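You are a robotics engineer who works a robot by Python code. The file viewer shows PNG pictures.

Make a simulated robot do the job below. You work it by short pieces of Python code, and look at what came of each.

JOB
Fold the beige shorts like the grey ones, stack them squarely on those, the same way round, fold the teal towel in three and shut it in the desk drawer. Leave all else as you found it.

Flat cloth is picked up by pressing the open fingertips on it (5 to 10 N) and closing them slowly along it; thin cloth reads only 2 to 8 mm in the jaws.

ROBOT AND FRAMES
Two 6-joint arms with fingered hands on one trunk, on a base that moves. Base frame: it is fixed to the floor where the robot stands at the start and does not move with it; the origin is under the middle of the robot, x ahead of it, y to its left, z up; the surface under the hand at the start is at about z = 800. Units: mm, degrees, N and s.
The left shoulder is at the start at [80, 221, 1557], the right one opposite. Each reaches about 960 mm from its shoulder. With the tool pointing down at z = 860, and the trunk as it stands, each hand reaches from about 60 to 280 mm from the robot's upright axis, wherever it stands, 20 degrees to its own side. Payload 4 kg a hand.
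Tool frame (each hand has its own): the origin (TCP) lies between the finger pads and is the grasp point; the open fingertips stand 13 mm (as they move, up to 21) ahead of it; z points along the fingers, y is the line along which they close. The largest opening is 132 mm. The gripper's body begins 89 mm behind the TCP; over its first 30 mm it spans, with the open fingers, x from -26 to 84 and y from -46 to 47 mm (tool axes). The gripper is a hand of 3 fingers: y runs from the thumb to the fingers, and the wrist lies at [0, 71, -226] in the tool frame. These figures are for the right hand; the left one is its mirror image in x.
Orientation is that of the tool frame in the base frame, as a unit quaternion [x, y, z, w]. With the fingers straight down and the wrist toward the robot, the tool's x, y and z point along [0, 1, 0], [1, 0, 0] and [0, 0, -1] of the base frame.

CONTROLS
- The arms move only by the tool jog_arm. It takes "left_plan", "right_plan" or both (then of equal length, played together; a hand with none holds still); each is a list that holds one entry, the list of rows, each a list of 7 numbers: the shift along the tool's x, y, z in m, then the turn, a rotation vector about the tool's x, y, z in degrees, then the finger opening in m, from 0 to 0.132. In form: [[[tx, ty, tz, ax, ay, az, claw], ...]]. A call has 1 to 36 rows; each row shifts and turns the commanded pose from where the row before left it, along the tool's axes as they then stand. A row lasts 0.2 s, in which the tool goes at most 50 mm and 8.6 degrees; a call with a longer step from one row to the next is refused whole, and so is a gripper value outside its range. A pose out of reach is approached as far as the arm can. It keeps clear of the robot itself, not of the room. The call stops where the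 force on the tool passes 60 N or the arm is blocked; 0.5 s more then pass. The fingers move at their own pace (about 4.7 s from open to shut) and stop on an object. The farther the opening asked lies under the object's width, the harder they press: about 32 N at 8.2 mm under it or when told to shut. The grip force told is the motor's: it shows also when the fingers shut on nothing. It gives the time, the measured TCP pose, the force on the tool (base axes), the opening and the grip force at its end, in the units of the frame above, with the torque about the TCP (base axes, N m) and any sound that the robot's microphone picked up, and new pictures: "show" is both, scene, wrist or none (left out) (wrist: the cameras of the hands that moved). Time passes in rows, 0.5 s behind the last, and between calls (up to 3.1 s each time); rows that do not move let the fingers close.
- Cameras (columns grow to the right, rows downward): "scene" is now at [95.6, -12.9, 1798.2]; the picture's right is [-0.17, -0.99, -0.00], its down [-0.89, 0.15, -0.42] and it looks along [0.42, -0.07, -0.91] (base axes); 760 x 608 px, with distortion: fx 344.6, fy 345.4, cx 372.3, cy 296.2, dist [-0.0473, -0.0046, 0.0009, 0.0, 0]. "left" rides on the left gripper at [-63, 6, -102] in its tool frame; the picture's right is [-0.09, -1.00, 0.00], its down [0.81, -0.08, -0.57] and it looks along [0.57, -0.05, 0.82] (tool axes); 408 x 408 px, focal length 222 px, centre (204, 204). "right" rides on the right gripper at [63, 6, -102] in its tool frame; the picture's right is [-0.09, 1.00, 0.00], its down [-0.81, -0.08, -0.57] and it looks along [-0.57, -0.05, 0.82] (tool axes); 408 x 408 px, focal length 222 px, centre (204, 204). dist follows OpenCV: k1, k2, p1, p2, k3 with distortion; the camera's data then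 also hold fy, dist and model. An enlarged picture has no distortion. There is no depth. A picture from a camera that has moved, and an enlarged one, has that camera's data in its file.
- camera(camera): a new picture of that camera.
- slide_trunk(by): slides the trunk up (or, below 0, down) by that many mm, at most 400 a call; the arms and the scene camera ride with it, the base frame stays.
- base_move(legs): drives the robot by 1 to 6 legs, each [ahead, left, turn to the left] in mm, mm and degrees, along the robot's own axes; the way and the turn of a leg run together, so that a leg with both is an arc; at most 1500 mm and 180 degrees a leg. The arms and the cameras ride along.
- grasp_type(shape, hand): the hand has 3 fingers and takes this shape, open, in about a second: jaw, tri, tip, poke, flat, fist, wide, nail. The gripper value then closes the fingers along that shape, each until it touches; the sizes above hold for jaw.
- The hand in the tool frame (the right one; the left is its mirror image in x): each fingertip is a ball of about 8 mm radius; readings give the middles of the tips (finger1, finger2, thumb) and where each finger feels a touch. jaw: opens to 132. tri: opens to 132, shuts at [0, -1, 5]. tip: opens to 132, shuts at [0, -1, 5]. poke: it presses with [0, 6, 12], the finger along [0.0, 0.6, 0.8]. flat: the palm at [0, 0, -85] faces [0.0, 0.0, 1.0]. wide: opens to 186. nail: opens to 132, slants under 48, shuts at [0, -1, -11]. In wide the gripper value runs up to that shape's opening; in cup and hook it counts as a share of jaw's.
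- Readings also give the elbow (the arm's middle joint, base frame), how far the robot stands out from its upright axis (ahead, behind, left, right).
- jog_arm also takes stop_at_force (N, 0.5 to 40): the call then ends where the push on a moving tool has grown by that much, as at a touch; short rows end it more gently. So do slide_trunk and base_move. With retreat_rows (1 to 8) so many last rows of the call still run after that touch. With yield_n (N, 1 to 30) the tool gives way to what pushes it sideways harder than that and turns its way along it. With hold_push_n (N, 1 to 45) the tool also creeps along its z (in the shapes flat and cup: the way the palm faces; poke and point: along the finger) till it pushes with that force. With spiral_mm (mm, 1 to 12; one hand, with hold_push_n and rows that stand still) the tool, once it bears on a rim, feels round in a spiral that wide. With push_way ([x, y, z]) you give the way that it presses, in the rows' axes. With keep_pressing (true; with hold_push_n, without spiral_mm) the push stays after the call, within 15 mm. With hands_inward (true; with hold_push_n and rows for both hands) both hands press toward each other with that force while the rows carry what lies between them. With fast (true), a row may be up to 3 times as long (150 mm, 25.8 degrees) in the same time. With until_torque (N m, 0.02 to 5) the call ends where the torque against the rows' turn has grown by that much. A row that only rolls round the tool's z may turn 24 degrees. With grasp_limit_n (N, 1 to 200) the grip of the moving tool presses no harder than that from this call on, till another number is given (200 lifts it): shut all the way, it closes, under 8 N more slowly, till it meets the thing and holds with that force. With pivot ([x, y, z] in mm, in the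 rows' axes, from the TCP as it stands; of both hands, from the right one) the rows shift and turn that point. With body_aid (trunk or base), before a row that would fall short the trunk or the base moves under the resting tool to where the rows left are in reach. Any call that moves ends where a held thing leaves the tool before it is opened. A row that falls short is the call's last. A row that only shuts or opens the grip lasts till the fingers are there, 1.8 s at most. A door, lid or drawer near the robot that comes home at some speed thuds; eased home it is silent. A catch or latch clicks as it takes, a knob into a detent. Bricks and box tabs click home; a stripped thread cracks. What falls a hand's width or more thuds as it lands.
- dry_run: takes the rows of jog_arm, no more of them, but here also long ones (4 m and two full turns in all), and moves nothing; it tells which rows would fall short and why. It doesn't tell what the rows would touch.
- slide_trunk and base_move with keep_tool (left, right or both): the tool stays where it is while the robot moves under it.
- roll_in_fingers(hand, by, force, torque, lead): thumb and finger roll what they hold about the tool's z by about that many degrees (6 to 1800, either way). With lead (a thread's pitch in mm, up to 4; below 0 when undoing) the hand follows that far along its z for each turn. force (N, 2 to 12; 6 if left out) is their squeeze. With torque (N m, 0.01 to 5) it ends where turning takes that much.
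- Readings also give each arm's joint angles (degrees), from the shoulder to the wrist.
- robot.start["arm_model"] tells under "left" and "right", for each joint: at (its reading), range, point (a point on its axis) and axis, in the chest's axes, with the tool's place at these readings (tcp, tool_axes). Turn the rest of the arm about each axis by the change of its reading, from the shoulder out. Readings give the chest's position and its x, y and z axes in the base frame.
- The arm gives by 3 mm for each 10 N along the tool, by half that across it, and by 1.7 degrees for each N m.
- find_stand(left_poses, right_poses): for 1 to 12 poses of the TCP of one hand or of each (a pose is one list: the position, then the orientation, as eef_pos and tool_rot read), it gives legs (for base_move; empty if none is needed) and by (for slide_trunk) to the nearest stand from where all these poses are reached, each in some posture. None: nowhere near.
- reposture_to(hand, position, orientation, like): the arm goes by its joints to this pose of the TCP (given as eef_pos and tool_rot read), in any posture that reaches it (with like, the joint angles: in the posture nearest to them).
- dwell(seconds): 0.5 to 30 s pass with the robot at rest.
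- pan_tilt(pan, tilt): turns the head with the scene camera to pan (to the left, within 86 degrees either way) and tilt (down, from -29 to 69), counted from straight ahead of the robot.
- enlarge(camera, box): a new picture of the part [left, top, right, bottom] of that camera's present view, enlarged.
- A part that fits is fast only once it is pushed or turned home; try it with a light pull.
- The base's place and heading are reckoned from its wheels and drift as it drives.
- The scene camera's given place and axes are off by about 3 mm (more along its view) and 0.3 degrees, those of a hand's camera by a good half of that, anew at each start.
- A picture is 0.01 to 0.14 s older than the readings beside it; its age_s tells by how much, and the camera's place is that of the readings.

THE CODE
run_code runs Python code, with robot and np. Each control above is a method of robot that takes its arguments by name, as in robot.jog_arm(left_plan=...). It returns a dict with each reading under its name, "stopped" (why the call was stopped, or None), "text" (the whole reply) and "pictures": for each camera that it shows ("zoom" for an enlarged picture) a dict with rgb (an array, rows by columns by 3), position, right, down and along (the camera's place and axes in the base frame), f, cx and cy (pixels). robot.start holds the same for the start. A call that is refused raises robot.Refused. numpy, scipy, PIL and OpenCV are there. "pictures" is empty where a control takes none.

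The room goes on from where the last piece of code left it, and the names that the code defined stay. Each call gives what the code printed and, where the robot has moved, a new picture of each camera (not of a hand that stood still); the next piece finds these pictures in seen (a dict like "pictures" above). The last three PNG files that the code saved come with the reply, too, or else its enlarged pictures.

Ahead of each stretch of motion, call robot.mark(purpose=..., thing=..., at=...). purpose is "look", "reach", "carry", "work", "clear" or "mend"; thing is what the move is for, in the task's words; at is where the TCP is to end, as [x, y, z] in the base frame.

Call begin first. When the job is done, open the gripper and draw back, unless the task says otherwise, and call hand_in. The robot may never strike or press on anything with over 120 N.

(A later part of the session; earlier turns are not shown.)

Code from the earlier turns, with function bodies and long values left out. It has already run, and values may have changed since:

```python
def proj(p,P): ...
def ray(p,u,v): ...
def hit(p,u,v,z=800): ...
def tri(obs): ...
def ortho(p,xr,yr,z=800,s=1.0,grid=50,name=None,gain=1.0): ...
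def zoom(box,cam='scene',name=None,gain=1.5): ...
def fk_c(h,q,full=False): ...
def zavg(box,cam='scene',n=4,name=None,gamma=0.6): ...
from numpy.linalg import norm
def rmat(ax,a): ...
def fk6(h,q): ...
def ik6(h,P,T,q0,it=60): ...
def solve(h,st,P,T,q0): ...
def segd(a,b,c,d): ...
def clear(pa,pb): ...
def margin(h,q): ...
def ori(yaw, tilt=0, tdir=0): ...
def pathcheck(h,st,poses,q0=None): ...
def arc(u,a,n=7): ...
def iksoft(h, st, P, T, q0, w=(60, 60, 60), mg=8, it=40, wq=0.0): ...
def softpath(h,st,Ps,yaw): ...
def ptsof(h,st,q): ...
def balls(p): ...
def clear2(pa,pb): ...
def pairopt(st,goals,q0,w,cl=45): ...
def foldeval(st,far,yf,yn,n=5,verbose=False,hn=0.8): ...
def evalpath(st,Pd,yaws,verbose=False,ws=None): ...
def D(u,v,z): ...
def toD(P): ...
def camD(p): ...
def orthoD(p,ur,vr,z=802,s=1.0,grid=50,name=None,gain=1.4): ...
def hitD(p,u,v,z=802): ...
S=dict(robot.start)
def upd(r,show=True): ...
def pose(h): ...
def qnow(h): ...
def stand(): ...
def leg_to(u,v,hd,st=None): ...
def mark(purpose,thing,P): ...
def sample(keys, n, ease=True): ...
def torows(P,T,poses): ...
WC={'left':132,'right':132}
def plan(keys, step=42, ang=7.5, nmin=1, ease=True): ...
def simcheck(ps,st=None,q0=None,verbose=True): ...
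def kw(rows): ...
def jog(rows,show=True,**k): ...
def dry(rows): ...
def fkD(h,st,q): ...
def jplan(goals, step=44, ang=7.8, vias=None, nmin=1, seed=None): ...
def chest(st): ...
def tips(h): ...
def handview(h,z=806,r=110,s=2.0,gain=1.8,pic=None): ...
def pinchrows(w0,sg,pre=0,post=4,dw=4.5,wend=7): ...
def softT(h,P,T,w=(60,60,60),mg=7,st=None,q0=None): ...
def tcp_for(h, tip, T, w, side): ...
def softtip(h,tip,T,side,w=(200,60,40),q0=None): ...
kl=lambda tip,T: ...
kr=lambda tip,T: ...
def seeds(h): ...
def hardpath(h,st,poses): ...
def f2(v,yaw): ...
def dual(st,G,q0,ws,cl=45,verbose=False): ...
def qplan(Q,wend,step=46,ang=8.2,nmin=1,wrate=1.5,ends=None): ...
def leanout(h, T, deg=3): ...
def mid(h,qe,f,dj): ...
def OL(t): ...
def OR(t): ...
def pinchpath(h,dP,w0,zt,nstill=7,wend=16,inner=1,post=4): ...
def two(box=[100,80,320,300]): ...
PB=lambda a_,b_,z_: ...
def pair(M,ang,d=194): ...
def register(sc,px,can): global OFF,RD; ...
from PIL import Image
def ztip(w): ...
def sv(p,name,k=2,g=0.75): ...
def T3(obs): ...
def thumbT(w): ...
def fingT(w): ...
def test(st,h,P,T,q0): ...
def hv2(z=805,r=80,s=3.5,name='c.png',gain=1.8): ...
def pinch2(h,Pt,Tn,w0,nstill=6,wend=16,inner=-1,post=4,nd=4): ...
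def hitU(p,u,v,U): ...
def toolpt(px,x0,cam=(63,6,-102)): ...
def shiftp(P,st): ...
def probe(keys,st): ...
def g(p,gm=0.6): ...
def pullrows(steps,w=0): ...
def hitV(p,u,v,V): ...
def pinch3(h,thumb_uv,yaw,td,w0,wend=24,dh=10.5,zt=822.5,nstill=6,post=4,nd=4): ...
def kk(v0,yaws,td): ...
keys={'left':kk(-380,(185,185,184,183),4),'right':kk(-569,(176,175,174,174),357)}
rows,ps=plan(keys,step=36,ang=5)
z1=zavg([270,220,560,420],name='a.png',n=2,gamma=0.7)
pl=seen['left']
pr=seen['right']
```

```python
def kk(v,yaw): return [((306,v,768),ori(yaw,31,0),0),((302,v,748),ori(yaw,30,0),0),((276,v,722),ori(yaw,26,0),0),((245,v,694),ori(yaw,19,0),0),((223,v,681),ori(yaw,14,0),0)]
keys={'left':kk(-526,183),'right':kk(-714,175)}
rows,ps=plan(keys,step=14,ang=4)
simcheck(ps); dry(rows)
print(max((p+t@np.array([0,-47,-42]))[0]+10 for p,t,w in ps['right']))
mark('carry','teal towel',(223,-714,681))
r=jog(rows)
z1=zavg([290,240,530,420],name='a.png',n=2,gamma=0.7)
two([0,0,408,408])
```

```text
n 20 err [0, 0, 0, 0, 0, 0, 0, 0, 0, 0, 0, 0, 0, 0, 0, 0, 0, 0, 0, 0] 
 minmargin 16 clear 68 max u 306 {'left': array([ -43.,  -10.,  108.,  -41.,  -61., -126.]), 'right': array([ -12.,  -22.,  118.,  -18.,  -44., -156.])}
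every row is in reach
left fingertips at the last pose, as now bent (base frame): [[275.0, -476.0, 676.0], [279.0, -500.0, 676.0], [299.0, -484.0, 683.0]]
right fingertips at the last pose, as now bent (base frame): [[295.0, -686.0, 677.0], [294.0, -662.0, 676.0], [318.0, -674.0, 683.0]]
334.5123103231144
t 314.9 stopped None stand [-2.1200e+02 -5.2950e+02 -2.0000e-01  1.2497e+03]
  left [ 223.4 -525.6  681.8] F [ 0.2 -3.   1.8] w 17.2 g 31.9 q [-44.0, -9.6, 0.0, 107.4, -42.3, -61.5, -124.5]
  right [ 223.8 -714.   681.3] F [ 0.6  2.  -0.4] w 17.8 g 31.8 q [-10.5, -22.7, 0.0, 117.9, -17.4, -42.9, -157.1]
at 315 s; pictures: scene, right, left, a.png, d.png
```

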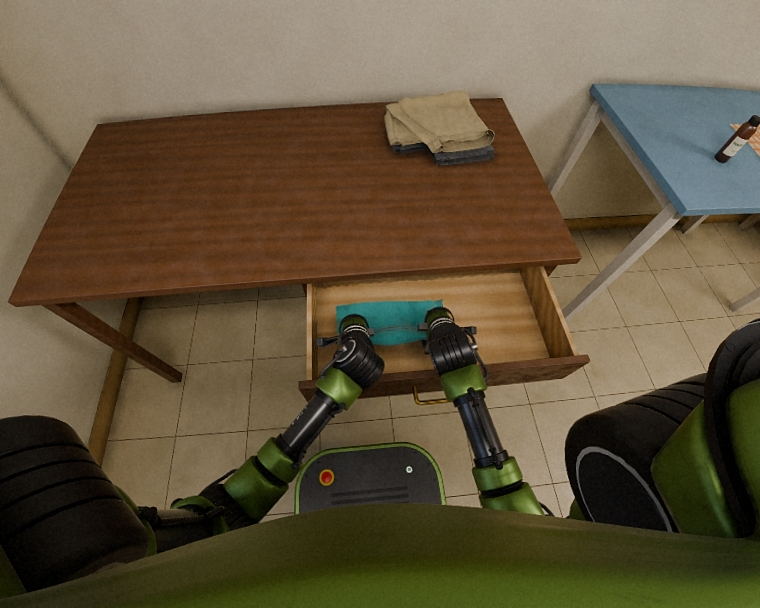

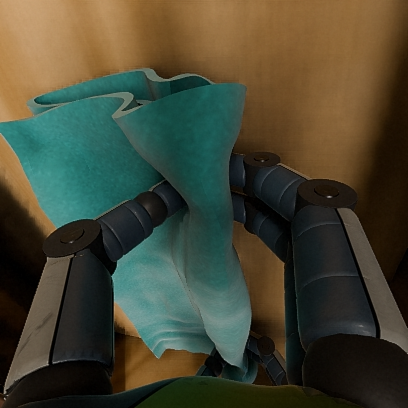

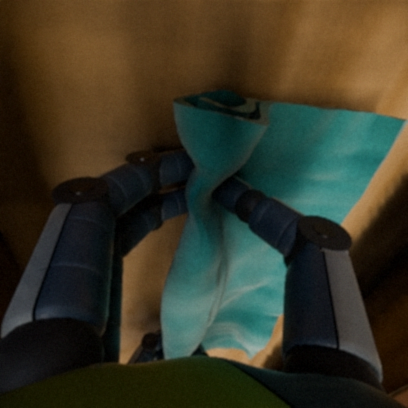

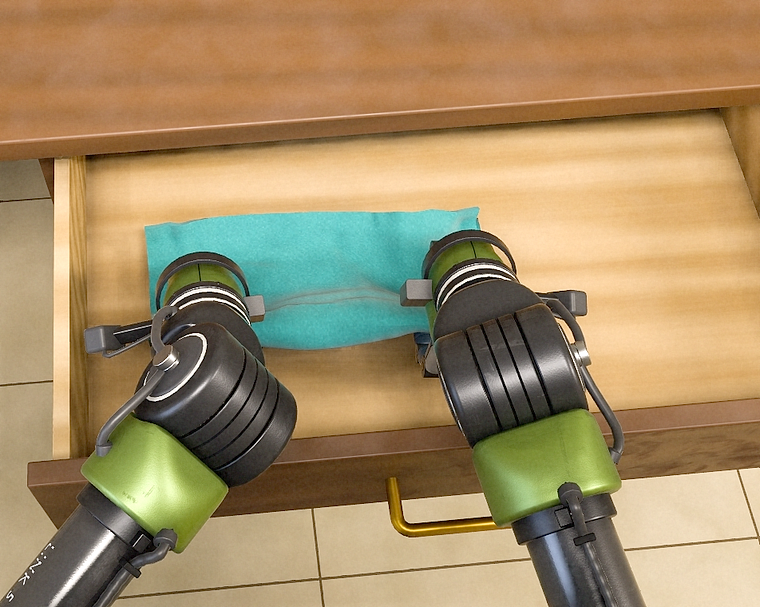

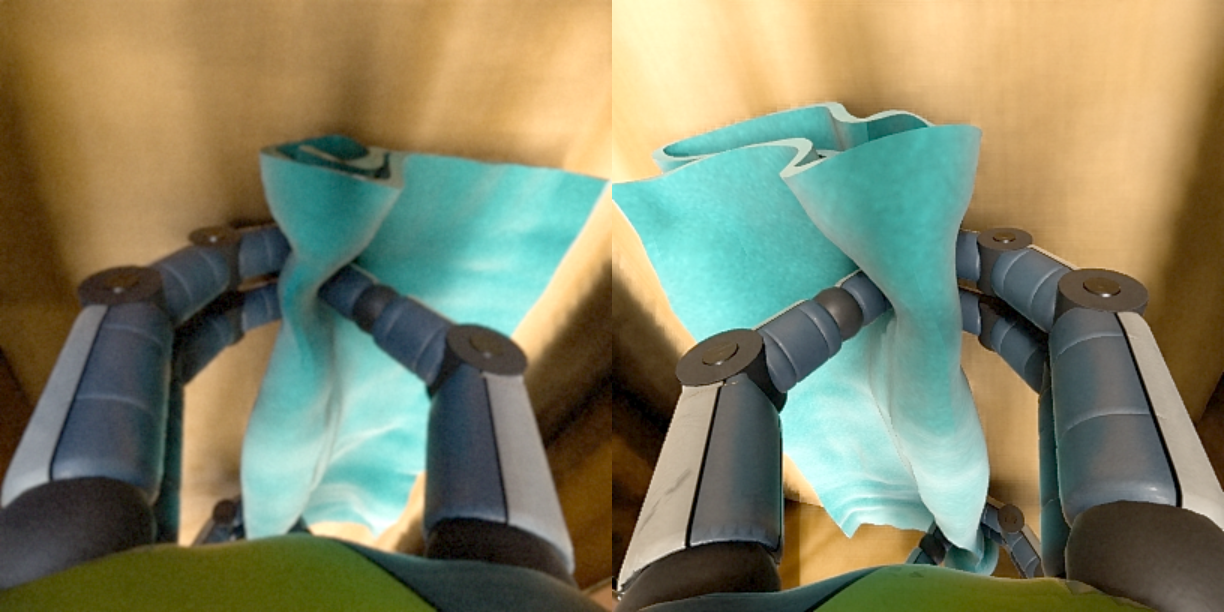

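```python
ps={}
for h,yaw in (('left',183),('right',175)):
    P,T=pose(h); th0=tips(h)[2]; t0=T.T@(th0-P); print(h,np.round(tips(h)),t0)
    L=[]
    for i,(t,w,d) in enumerate(zip([14,13,12,11,10,9,8,8,8],[23,28,34,39,45,50,56,58,58],[0,0,-1,-2,-3,-4,-5,-6,-6])):
        b=min(1,(i+1)/3); Tn=ori(yaw,t,0); th=np.array([th0[0]+d,th0[1],685.]); L.append((th-Tn@(b*thumbT(w)+(1-b)*t0),Tn,w))
    ps[h]=L; print([np.round(p+t@fingT(w))[[0,2]].tolist() for p,t,w in L], np.round(L[-1][0]+L[-1][1]@np.array([0,54,-47])))
rows={h:torows(*pose(h),ps[h]) for h in ps}
simcheck(ps); dry(rows)
mark('clear','teal towel',ps['right'][-1][0])
r=jog(rows)
z1=zavg([290,240,530,420],name='a.png',n=2,gamma=0.7)
two([0,0,408,408])
```

```text
left [[ 213. -514.  676.]
 [ 215. -538.  676.]
 [ 234. -525.  684.]] [ -0.3 -11.2   0.6]
[[202.0, 673.0], [195.0, 673.0], [184.0, 673.0], [178.0, 673.0], [171.0, 673.0], [164.0, 673.0], [157.0, 674.0], [154.0, 673.0], [154.0, 673.0]] [ 131. -530.  723.]
right [[ 212. -725.  676.]
 [ 213. -701.  675.]
 [ 236. -715.  683.]] [  0.2 -12.    1.2]
[[203.0, 674.0], [196.0, 674.0], [185.0, 673.0], [179.0, 673.0], [172.0, 673.0], [166.0, 673.0], [159.0, 674.0], [156.0, 673.0], [156.0, 673.0]] [ 132. -707.  723.]
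n 9 err [0, 0, 0, 0, 0, 0, 0, 0, 0] 
 minmargin 14 clear 65 max u 221 {'left': array([ -44.,  -11.,  112.,  -36.,  -68., -129.]), 'right': array([ -13.,  -23.,  121.,  -16.,  -52., -158.])}
every row is in reach
left fingertips at the last pose, as now bent (base frame): [[242.0, -480.0, 678.0], [245.0, -504.0, 678.0], [266.0, -489.0, 683.0]]
right fingertips at the last pose, as now bent (base frame): [[262.0, -687.0, 679.0], [261.0, -663.0, 679.0], [284.0, -675.0, 684.0]]
t 317.7 stopped None stand [-2.1210e+02 -5.2960e+02 -2.0000e-01  1.2497e+03]
  left [ 191.5 -526.6  682.9] F [ 1.1 -0.2  1.3] w 57.4 g 0.0 q [-45.0, -10.2, 0.0, 110.4, -36.3, -68.3, -127.8]
  right [ 192.6 -711.5  682.9] F [-0.6 -0.   0.8] w 57.8 g 0.1 q [-11.2, -23.8, 0.0, 121.1, -14.6, -51.3, -159.2]
at 318 s; pictures: scene, right, left, a.png, d.png
```

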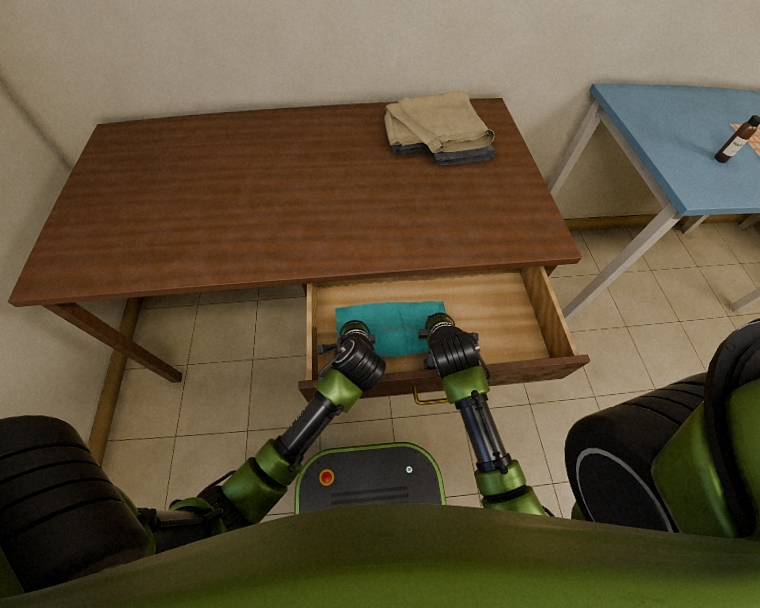

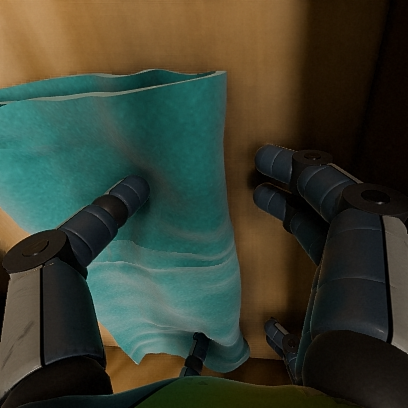

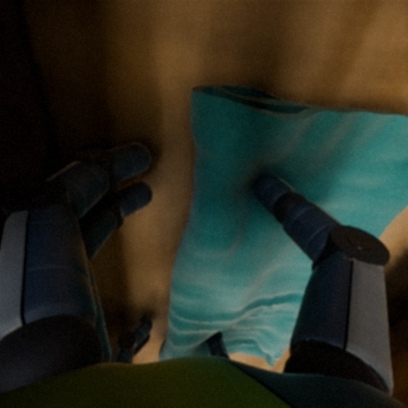

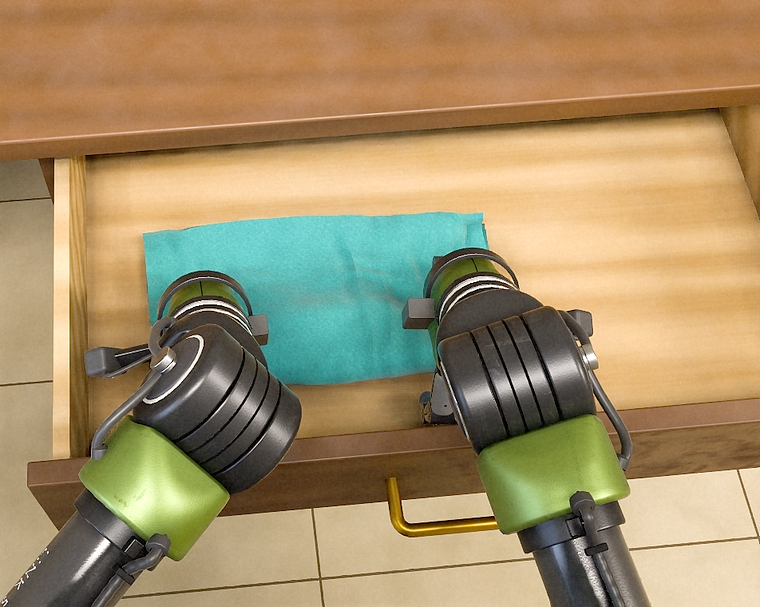

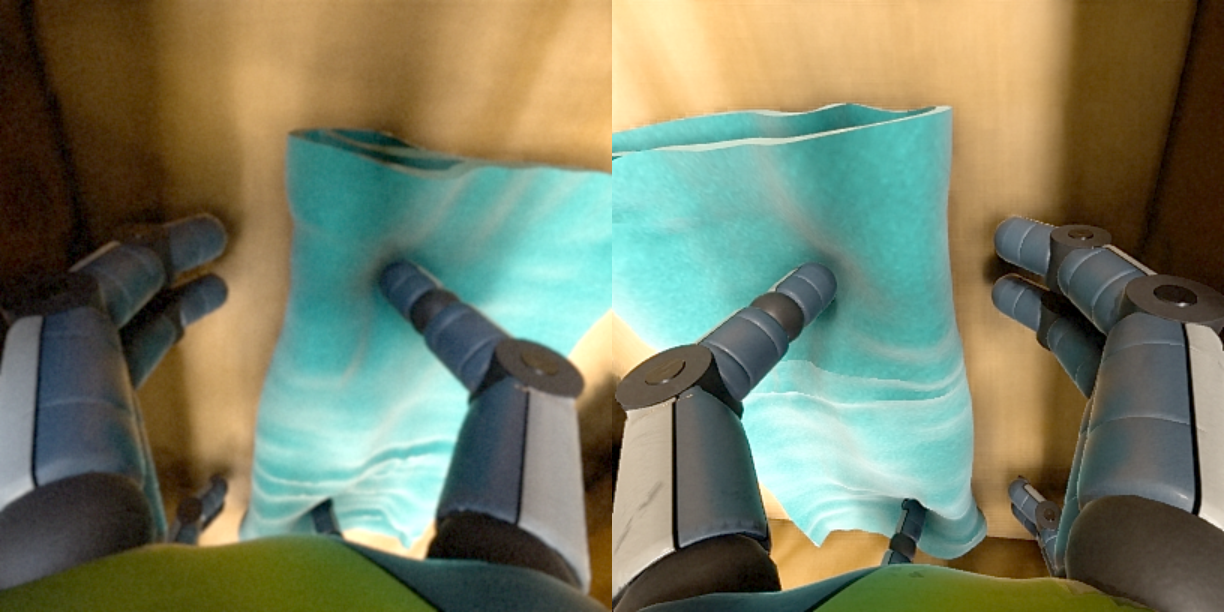

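```python
mark('clear','teal towel',(192,-711,833))
r=robot.slide_trunk(by=150); upd(r)
z1=zavg([290,270,530,440],name='a.png',n=3,gamma=0.7)
two([0,0,408,408])
pl=robot.camera(camera='left')['pictures']['left']; pr=robot.camera(camera='right')['pictures']['right']
a=orthoD(pl,(100,380),(-830,-410),z=675,s=2,grid=50,gain=1.8); b=orthoD(pr,(100,380),(-830,-410),z=675,s=2,grid=50,gain=1.8)
Image.fromarray(np.vstack([a,b])).save('b.png')
```

```text
t 320.1 stopped None stand [-2.1220e+02 -5.2960e+02 -2.0000e-01  1.4003e+03]
  left [ 191.3 -526.7  831.4] F [0.3 0.9 0.6] w 58.0 g 0.1 q [-45.1, -10.2, 0.0, 110.1, -36.4, -68.1, -127.5]
  right [ 192.9 -711.8  832.2] F [-0.6 -0.2  0.2] w 57.8 g 0.0 q [-11.1, -23.8, 0.0, 120.8, -14.5, -51.1, -159.2]
at 320 s; pictures: scene, right, left, a.png, d.png, b.png
```

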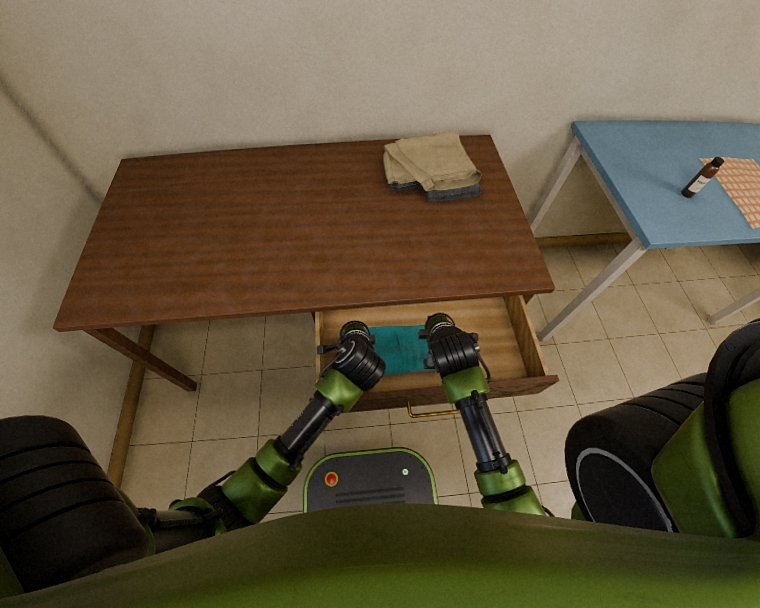

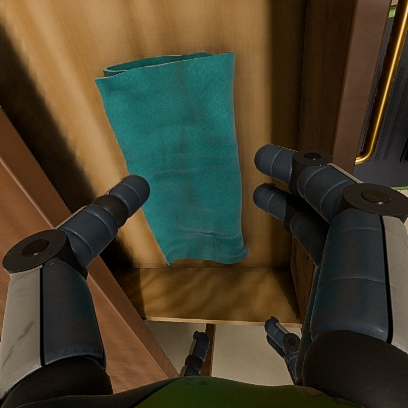

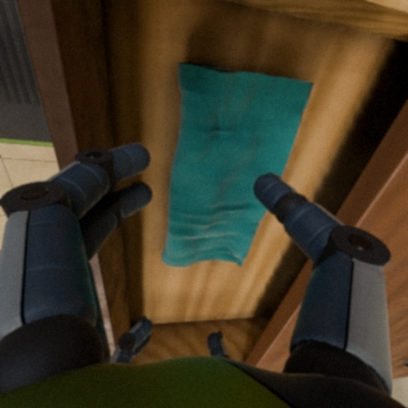

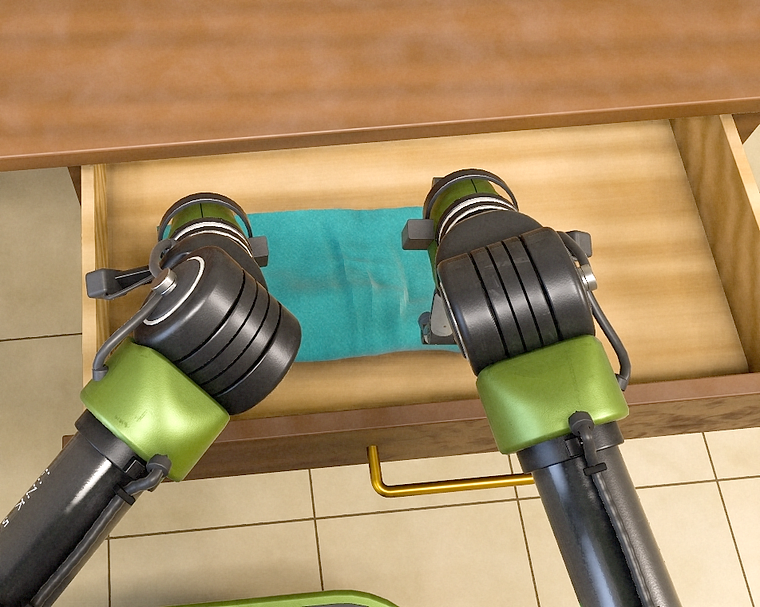

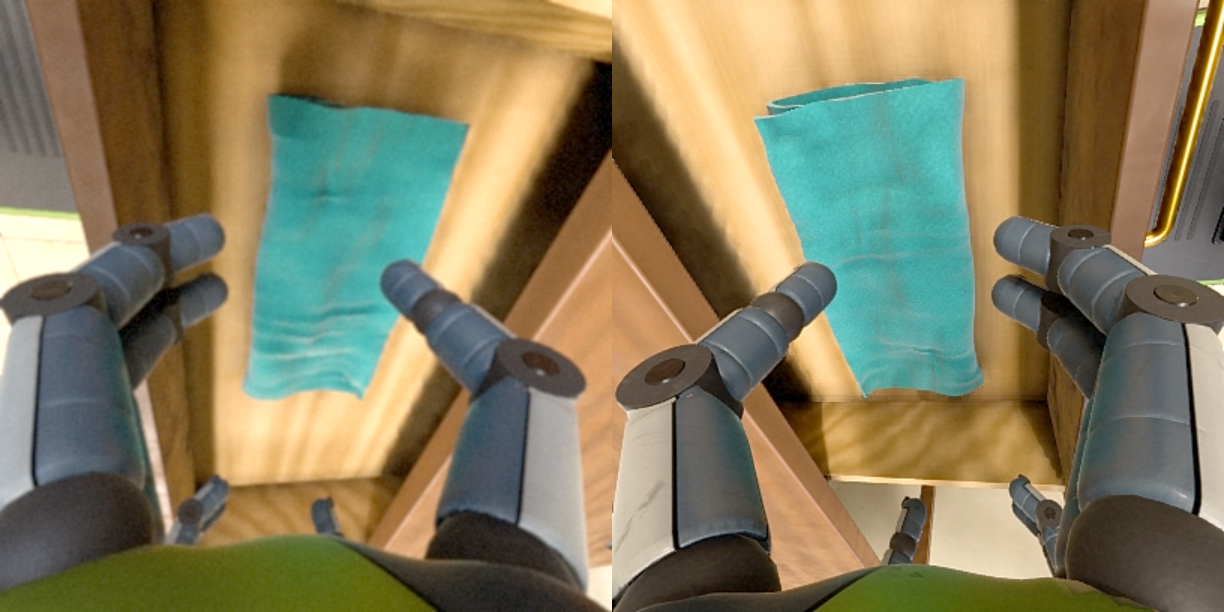

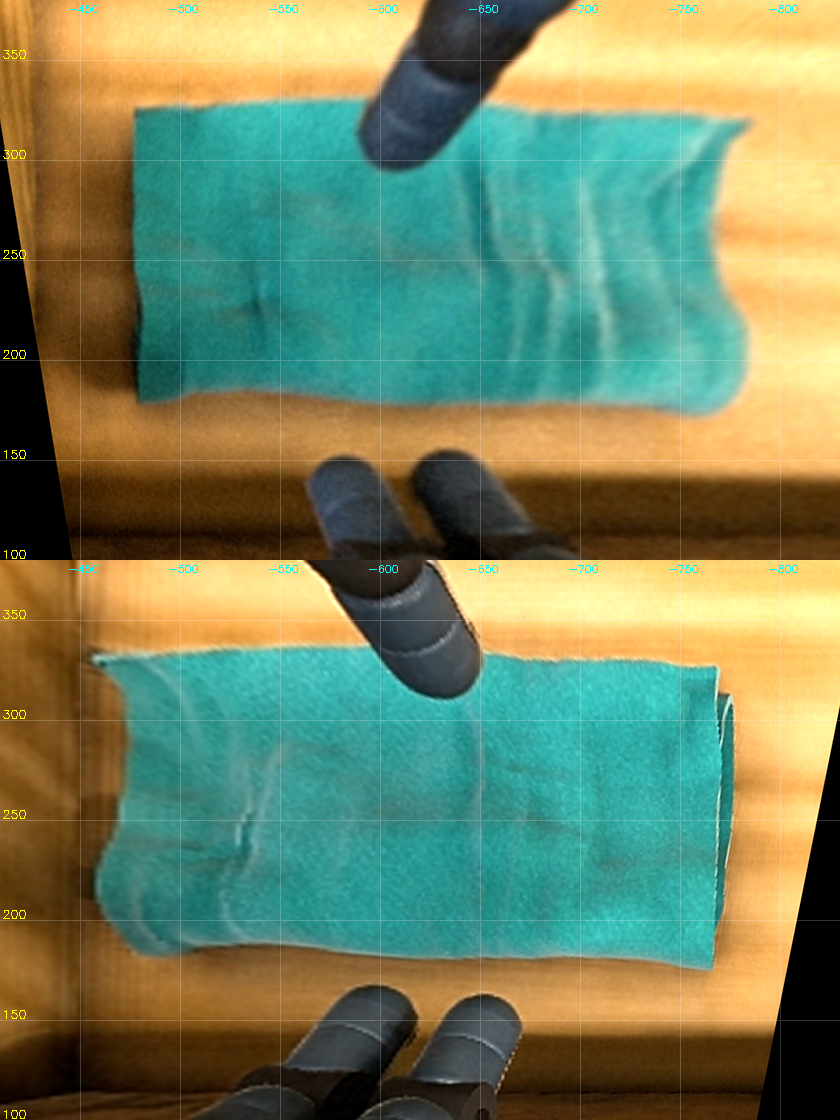

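```python
gv=-690
keys={'right':[((100,-700,832),ori(175,24,356),0),((58,gv,795),ori(175,38,355),0),((64,gv,741),ori(175,46,355),0)]}
rows,ps=plan(keys,step=22,ang=5,nmin=13)
for i,(p,t,w) in enumerate(ps['right']):
    w=max(0,58-5.6*i); rows['right'][i][6]=max(0,58-5.6*(i+1))/1000
    pts=[p+t@thumbT(w),p+t@np.array([0,-20-w*0.43,-15]),p+t@np.array([0,-45-w*0.23,-44]),p+t@fingT(w)]
    print(np.round(p),[round(float(norm([max(93-x[0],x[0]-108,0),max(x[2]-769,0)])-9)) for x in pts], round(float(norm(pts[3][[0,2]]-[55,706]))))
q=simcheck(ps); dry(rows)
qq=q['right']
for u,t in [(78,46),(120,48),(180,50),(250,52),(300,52),(337,52)]:
    qq,e=test(stand(),'right',(u,gv,741),ori(175,t,355),qq); print(u,np.round(qq),round(e,1))
```

```text
[ 177. -710.  832.] [116, 131, 157, 52] 143
[ 157. -708.  832.] [98, 114, 143, 44] 133
[ 136. -705.  832.] [81, 99, 130, 40] 123
[ 114. -702.  832.] [69, 88, 121, 39] 116
[  96. -699.  832.] [63, 83, 117, 41] 112
[  80. -696.  825.] [55, 76, 111, 42] 103
[  65. -692.  812.] [43, 64, 99, 41] 90
[  58. -690.  798.] [32, 53, 87, 39] 77
[  58. -690.  785.] [22, 42, 76, 34] 66
[  59. -690.  772.] [15, 31, 64, 31] 54
[  60. -690.  760.] [14, 24, 53, 27] 44
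[  62. -690.  749.] [13, 19, 44, 24] 34
[  64. -690.  741.] [11, 17, 37, 22] 26
n 13 err [0, 0, 0, 0, 0, 0, 0, 0, 0, 0, 0, 0, 0] 
 minmargin 8 clear 57 max u 190 {'left': array([ -45.,  -10.,  110.,  -36.,  -68., -128.]), 'right': array([-99., -34.,  91., -79., -99., -55.])}
every row is in reach
right fingertips at the last pose, as now bent (base frame): [[120.0, -677.0, 712.0], [120.0, -653.0, 712.0], [171.0, -665.0, 767.0]]
78 [-90. -34.  91. -84. -92. -56.] 0.0
120 [-66. -33.  89. -99. -73. -55.] 0.2
180 [ -42.  -28.   85. -117.  -55.  -49.] 0.0
250 [ -28.  -20.   79. -130.  -45.  -41.] 0.0
300 [ -22.  -14.   74. -136.  -40.  -37.] 0.1
337 [ -19.   -9.   70. -139.  -38.  -35.] 0.0
at 320 s; pictures: scene
```

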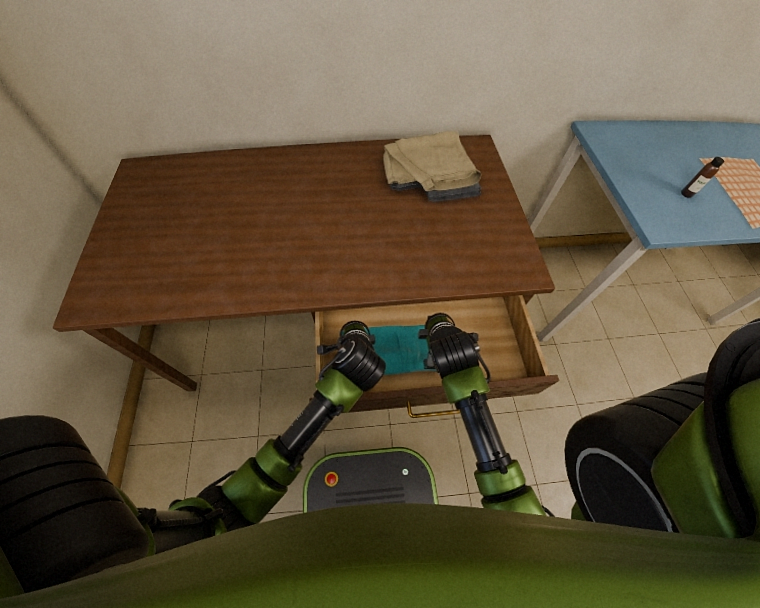

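```python
for x in rows['right']: x[6]=0.0
mark('reach','desk drawer',(64,gv,741))
r=jog(rows)
print(np.round(tips('right')))
if not r['stopped']:
    P,T=pose('right')
    steps=[4,5,5,6,8,11,14,16,16,16,16,16,16,16,16,16,15,13,11,8,6,4]; us=64+np.cumsum(steps); print(us[-1])
    L=[(np.array([u,gv,741.]),ori(175,46+6*min(1,max(0,(u-80)/170)),355),0) for u in us]
    rows={'right':torows(P,T,L)}; simcheck({'right':L}); dry(rows)
    mark('work','desk drawer',(338,gv,741))
    r=jog(rows)
    print(np.round(tips('right')),r.get('right_touch'))
    zc=zavg([290,260,560,400],n=2,name='a.png')
```

```text
t 323.4 stopped None stand [-2.1210e+02 -5.2950e+02 -2.0000e-01  1.4003e+03]
  left [ 191.3 -526.7  832.3] F [0.2 1.1 0.2] w 58.0 g 0.1 q [-45.0, -10.2, 0.0, 110.2, -36.3, -68.1, -127.6]
  right [  63.5 -690.3  742.5] F [ 0.4  0.3 -3. ] w 0.0 g 3.1 q [-101.2, -35.0, 0.0, 91.1, -77.5, -100.8, -54.4]
[[  62. -702.  736.]
 [  64. -679.  737.]
 [  65. -691.  742.]]
318
n 22 err [0, 0, 0, 0, 0, 0, 0, 0, 0, 0, 0, 0, 0, 0, 0, 0, 0, 0, 0, 0, 0, 0] 
 minmargin 10 clear 55 max u 318 {'left': array([ -45.,  -10.,  110.,  -36.,  -68., -128.]), 'right': array([ -21.,  -11.,   72., -138.,  -39.,  -36.])}
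every row is in reach
right fingertips at the last pose, as now bent (base frame): [[395.0, -654.0, 735.0], [395.0, -630.0, 735.0], [397.0, -642.0, 741.0]]
t 328.4 stopped None stand [-2.1210e+02 -5.2950e+02 -2.0000e-01  1.4003e+03]
  left [ 189.5 -526.1  833.4] F [0.4 0.6 0.6] w 58.0 g 0.0 q [-45.0, -10.2, 0.0, 110.2, -36.3, -68.1, -127.6]
  right [ 309.5 -690.8  742.1] F [-19.3   1.2   2.6] w 0.0 g 5.1 q [-19.0, -12.6, 0.0, 73.7, -139.3, -37.6, -35.0]
[[ 308. -703.  734.]
 [ 309. -679.  732.]
 [ 308. -691.  739.]] [None, [-15.3, 7.5, 12.6], None]
at 328 s; pictures: scene, right, a.png
```

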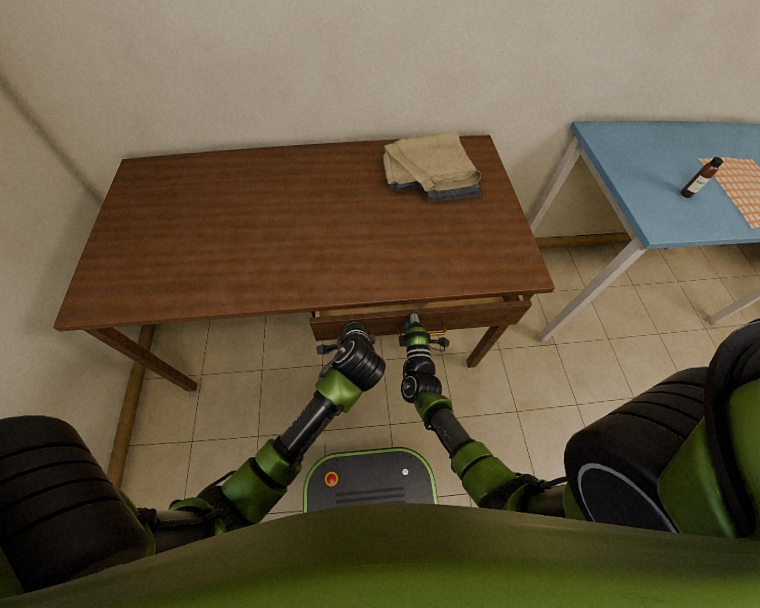

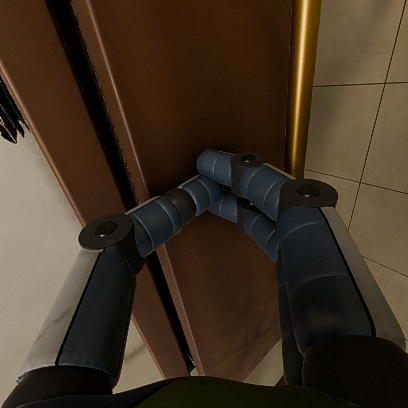

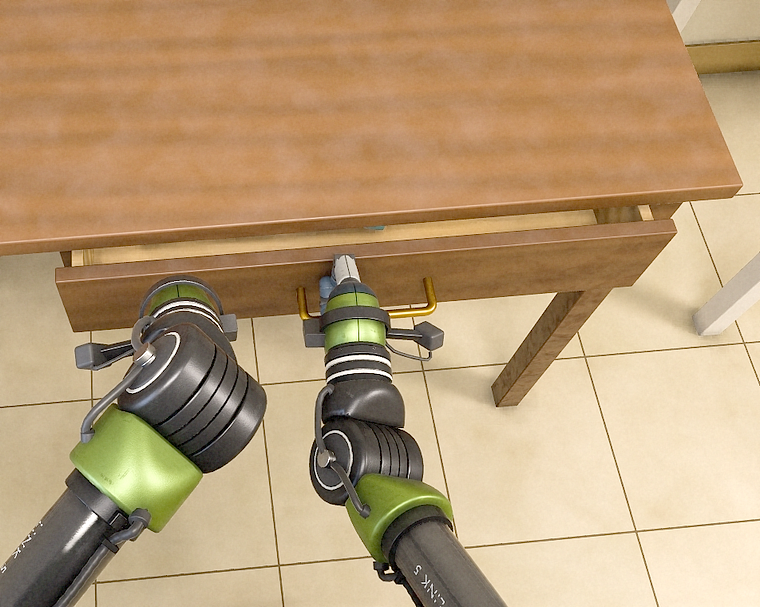

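```python
print(toolpt((105,231),11),toolpt((78,238),11))
Pc,Tc=L[-1][0],L[-1][1]
steps=[4,4,4,4,4,3,3,2,2,2,2,2,2,2,2,2]; us=Pc[0]+np.cumsum(steps); print(us[-1])
L2=[(np.array([u,gv,741.]),ori(175,min(57,52+1.0*(i+1)),355),0) for i,u in enumerate(us)]
rows={'right':torows(Pc,Tc,L2)}; simcheck({'right':L2}); dry(rows)
r=jog(rows,stop_at_force=10)
print(np.round(tips('right')),r.get('right_touch')); print([l for l in r['text'].split('\n') if 'sound' in l.lower() or 'stop' in l.lower() or 'heard' in l.lower()])
zc=zavg([290,260,560,400],n=2,name='a.png')
zr=zavg([0,0,408,408],cam='right',n=2); sv(zr,'b.png',g=0.55)
```

```text
[ 11.  -35.8 -39.9] [ 11.  -44.9 -42.7]
362.0
n 16 err [0, 0, 0, 0, 0, 0, 0, 0, 0, 0, 0, 0, 0, 0, 0, 0] 
 minmargin 17 clear 52 max u 362 {'left': array([ -45.,  -10.,  110.,  -36.,  -68., -128.]), 'right': array([ -18.,   -4.,   61., -147.,  -45.,  -27.])}
every row is in reach
right fingertips at the last pose, as now bent (base frame): [[440.0, -650.0, 733.0], [439.0, -626.0, 731.0], [438.0, -638.0, 739.0]]
t 332.1 stopped stopped in row 16 (right hand): the force on the tool changed by as much as was asked; the commanded pose now lies on the row's line, as far along as the tool got stand [-2.1160e+02 -5.2950e+02 -2.0000e-01  1.4003e+03]
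  left [ 191.7 -526.1  832.5] F [-0.7  0.5  0.8] w 58.0 g 0.0 q [-45.0, -10.2, 0.0, 110.3, -36.3, -68.2, -127.7]
  right [ 342.6 -690.7  740.3] F [-8.9  0.6 -1. ] w 0.0 g 5.0 q [-17.4, -7.0, 0.0, 64.5, -147.6, -44.0, -27.4]
[[ 342. -703.  733.]
 [ 342. -678.  732.]
 [ 342. -691.  738.]] [None, [-13.5, 6.0, 10.0], None]
["stopped in row 16 (right hand): the force on the tool changed by as much as was asked; the commanded pose now lies on the row's line, as far along as the tool got"]
at 332 s; pictures: scene, right, a.png, b.png
```

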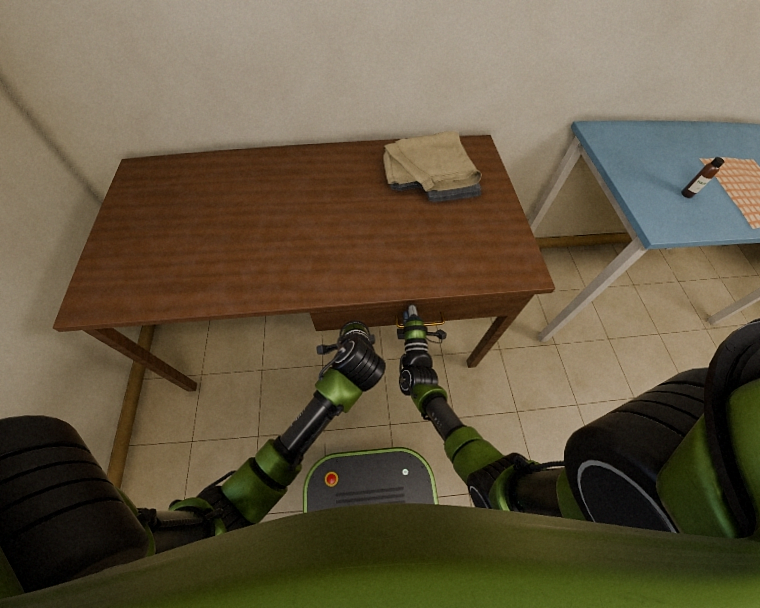

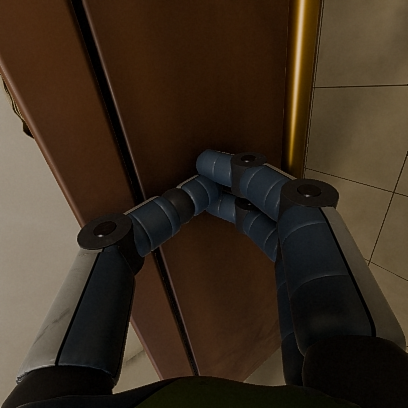

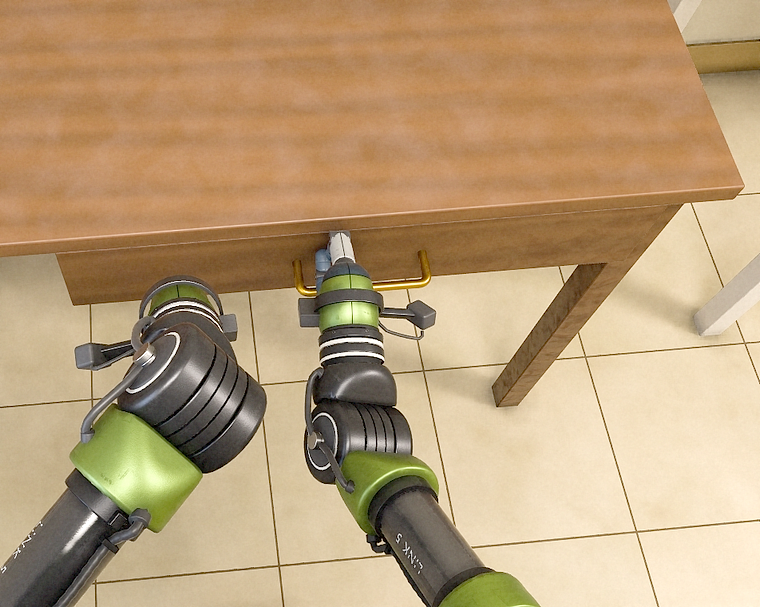

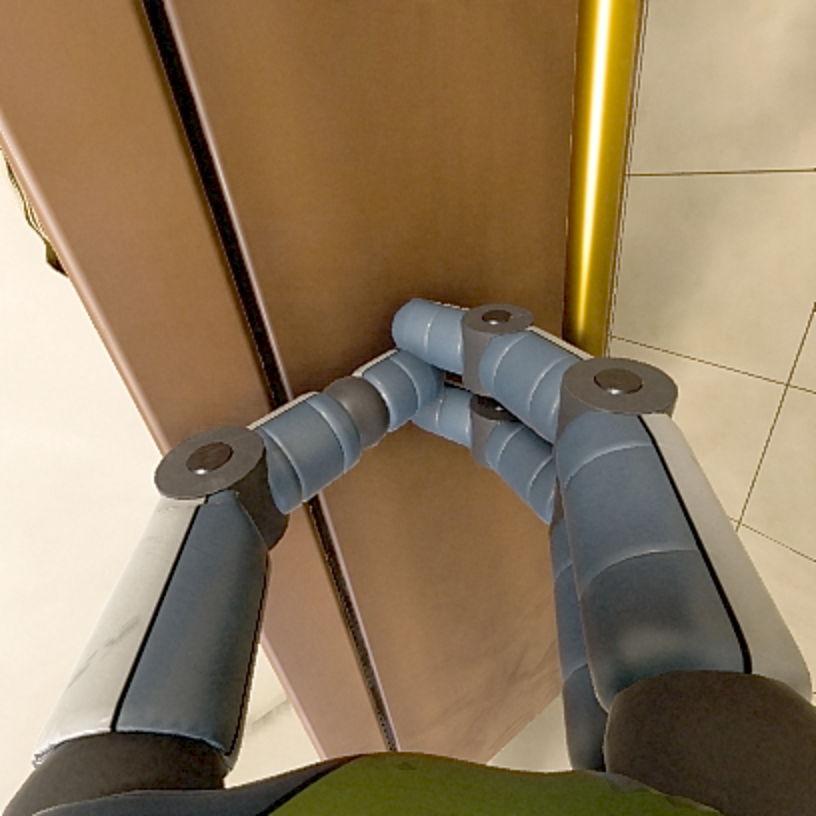

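```python
print(np.round(stand(),1),np.round(pose('left')[0]),np.round(pose('right')[0]),S['right_force'],WC)
print('desk edge',hitD(zc,20,240,800),hitD(zc,700,188,800))
print('front lower left corner (was 350,-397,644)',hitD(zc,73,305,643.7),' bar (was u 313)',hitD(zc,400,286,706.5))
keys={'right':[((300,-692,765),ori(175,50,355),22),((235,-700,820),ori(175,32,356),50),((200,-712,838),ori(175,20,358),60)]}
rows,ps=plan(keys,step=24,ang=6,nmin=12)
for p,t,w in ps['right']:
    pts=[p+t@thumbT(w),p+t@np.array([0,-45-w*0.23,-44]),p+t@fingT(w),p+t@np.array([0,22+w*0.43,-12])]
    print(np.round(p),round(w),'to front',[round(350-x[0]-9) for x in pts[:2]],'to bar',[round(float(norm(x[[0,2]]-[313,706.5]))-14) for x in pts[2:]])
simcheck(ps); dry(rows)
```

```text
[-2.1160e+02 -5.2950e+02 -2.0000e-01  1.4003e+03] [ 192. -526.  832.] [ 343. -691.  740.] [-8.9, -0.2, -1.0] {'left': 58.0, 'right': 0.0}
desk edge [ 354.1 -365.6  800. ] [  351.9 -1066.    800. ]
front lower left corner (was 350,-397,644) [ 350.2 -396.5  643.7]  bar (was u 313) [ 311.7 -758.8  706.5]
[ 339. -691.  742.] 2 to front [-7, 12] to bar [21, 9]
[ 334. -691.  744.] 5 to front [-3, 16] to bar [17, 11]
[ 328. -691.  747.] 9 to front [2, 21] to bar [15, 15]
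[ 320. -691.  752.] 13 to front [9, 27] to bar [17, 23]
[ 310. -692.  758.] 18 to front [17, 35] to bar [22, 34]
[ 299. -692.  766.] 23 to front [26, 43] to bar [33, 48]
[ 284. -693.  778.] 29 to front [38, 52] to bar [52, 69]
[ 267. -695.  793.] 36 to front [52, 63] to bar [77, 95]
[ 250. -697.  809.] 43 to front [65, 74] to bar [102, 121]
[ 236. -700.  819.] 49 to front [75, 81] to bar [122, 142]
[ 226. -702.  825.] 52 to front [83, 87] to bar [136, 155]
[ 218. -704.  830.] 54 to front [90, 92] to bar [147, 167]
[ 211. -707.  834.] 56 to front [95, 96] to bar [157, 176]
[ 206. -709.  837.] 58 to front [99, 99] to bar [164, 183]
[ 202. -711.  838.] 59 to front [102, 100] to bar [169, 188]
[ 200. -712.  838.] 60 to front [104, 101] to bar [172, 191]
n 16 err [0, 0, 0, 0, 0, 0, 0, 0, 0, 0, 0, 0, 0, 0, 0, 0] 
 minmargin 20 clear 54 max u 339 {'left': array([ -45.,  -10.,  110.,  -36.,  -68., -128.]), 'right': array([ -16.,  -29.,  121.,  -29.,  -37., -145.])}
every row is in reach
right fingertips at the last pose, as now bent (base frame): [[277.0, -685.0, 830.0], [275.0, -661.0, 830.0], [279.0, -674.0, 835.0]]
at 332 s; pictures: scene
```

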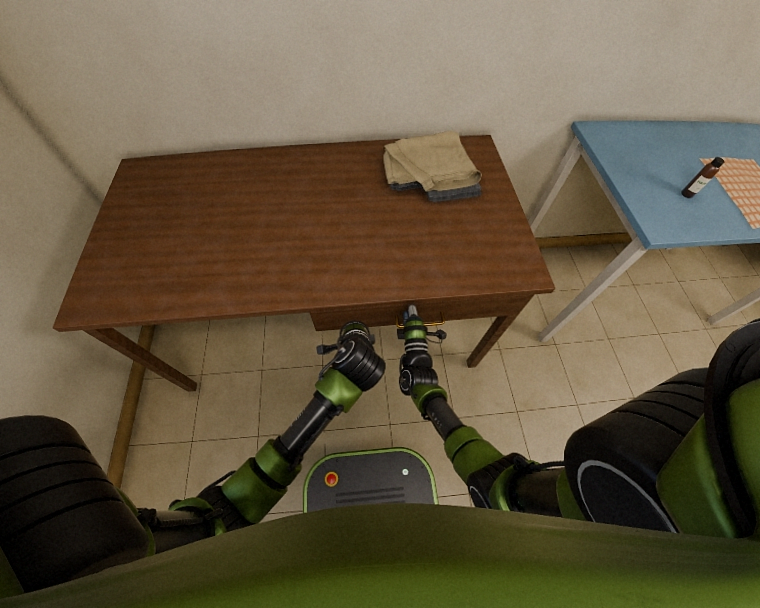

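```python
for i,x in enumerate(rows['right']): x[6]=0.0 if i<4 else 0.060
mark('clear','desk drawer',(200,-712,838))
r=jog(rows)
zc=zavg([290,260,560,400],n=3,name='a.png')
zs=zavg([365,115,505,215],n=4,name='b.png',gamma=0.75)
Image.fromarray(np.clip(robot.start['pictures']['scene']['rgb']*1.4,0,255).astype(np.uint8)).save('c.png')
```

```text
t 335.8 stopped None stand [-2.1220e+02 -5.2960e+02 -2.0000e-01  1.4003e+03]
  left [ 191.2 -526.5  832.5] F [0.1 0.1 1. ] w 58.0 g 0.1 q [-45.0, -10.2, 0.0, 110.2, -36.3, -68.1, -127.6]
  right [ 201.4 -711.   836.7] F [ 0.4 -0.  -0.9] w 60.1 g 0.1 q [-14.4, -29.2, 0.0, 120.2, -29.3, -35.0, -144.4]
at 336 s; pictures: scene, right, a.png, b.png, c.png
```

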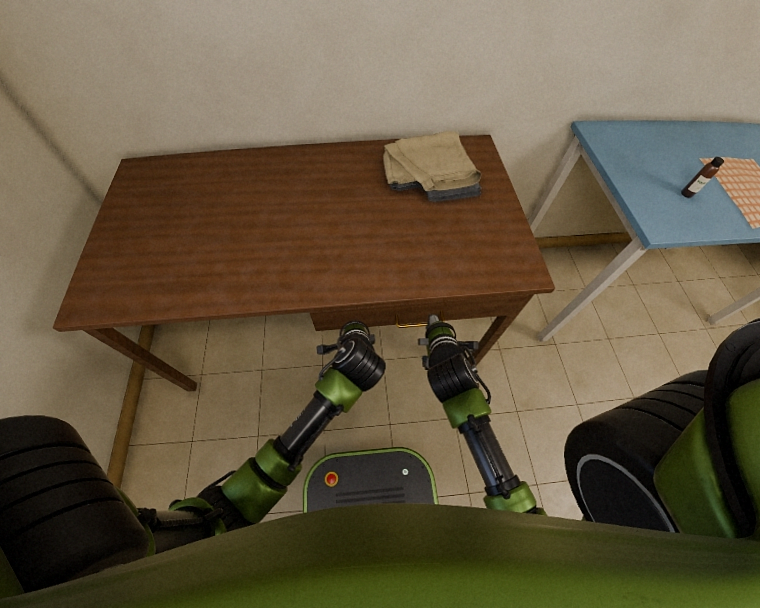

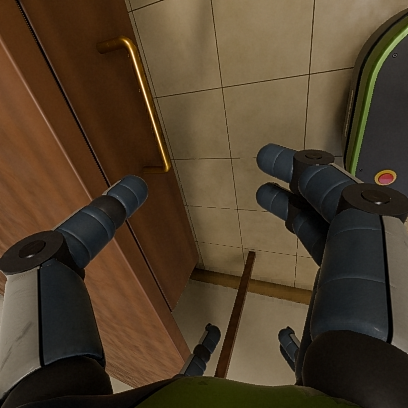

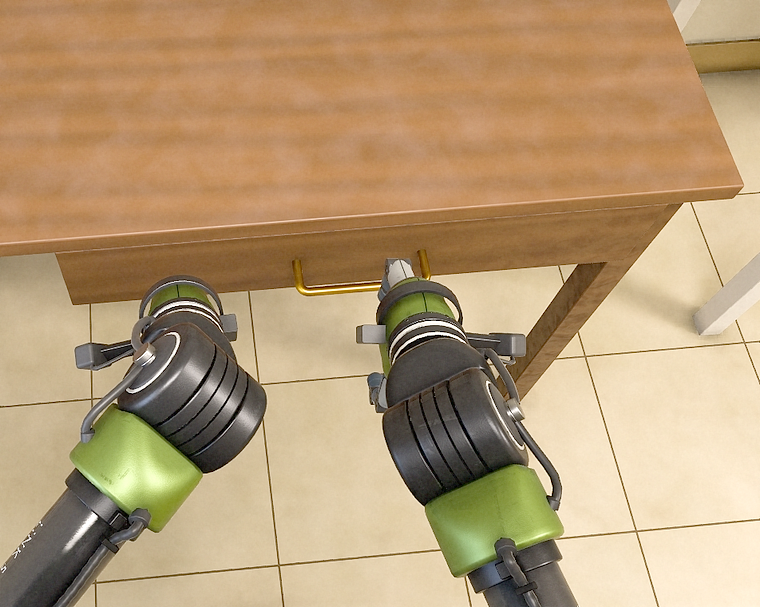

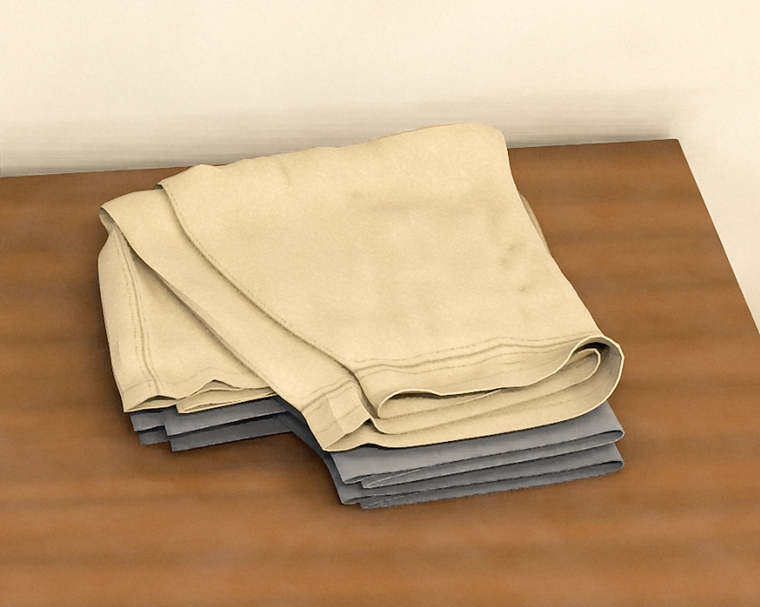

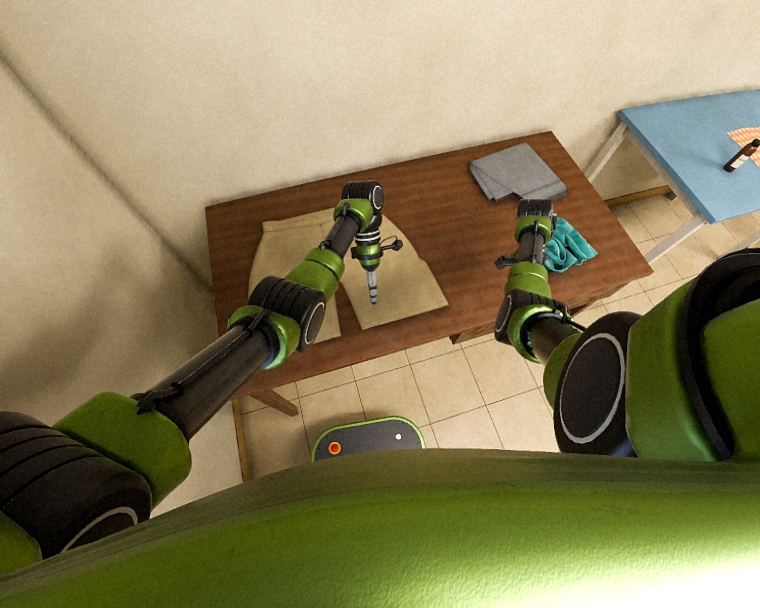

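Request:
hand_in()

```text
Handed in.
```

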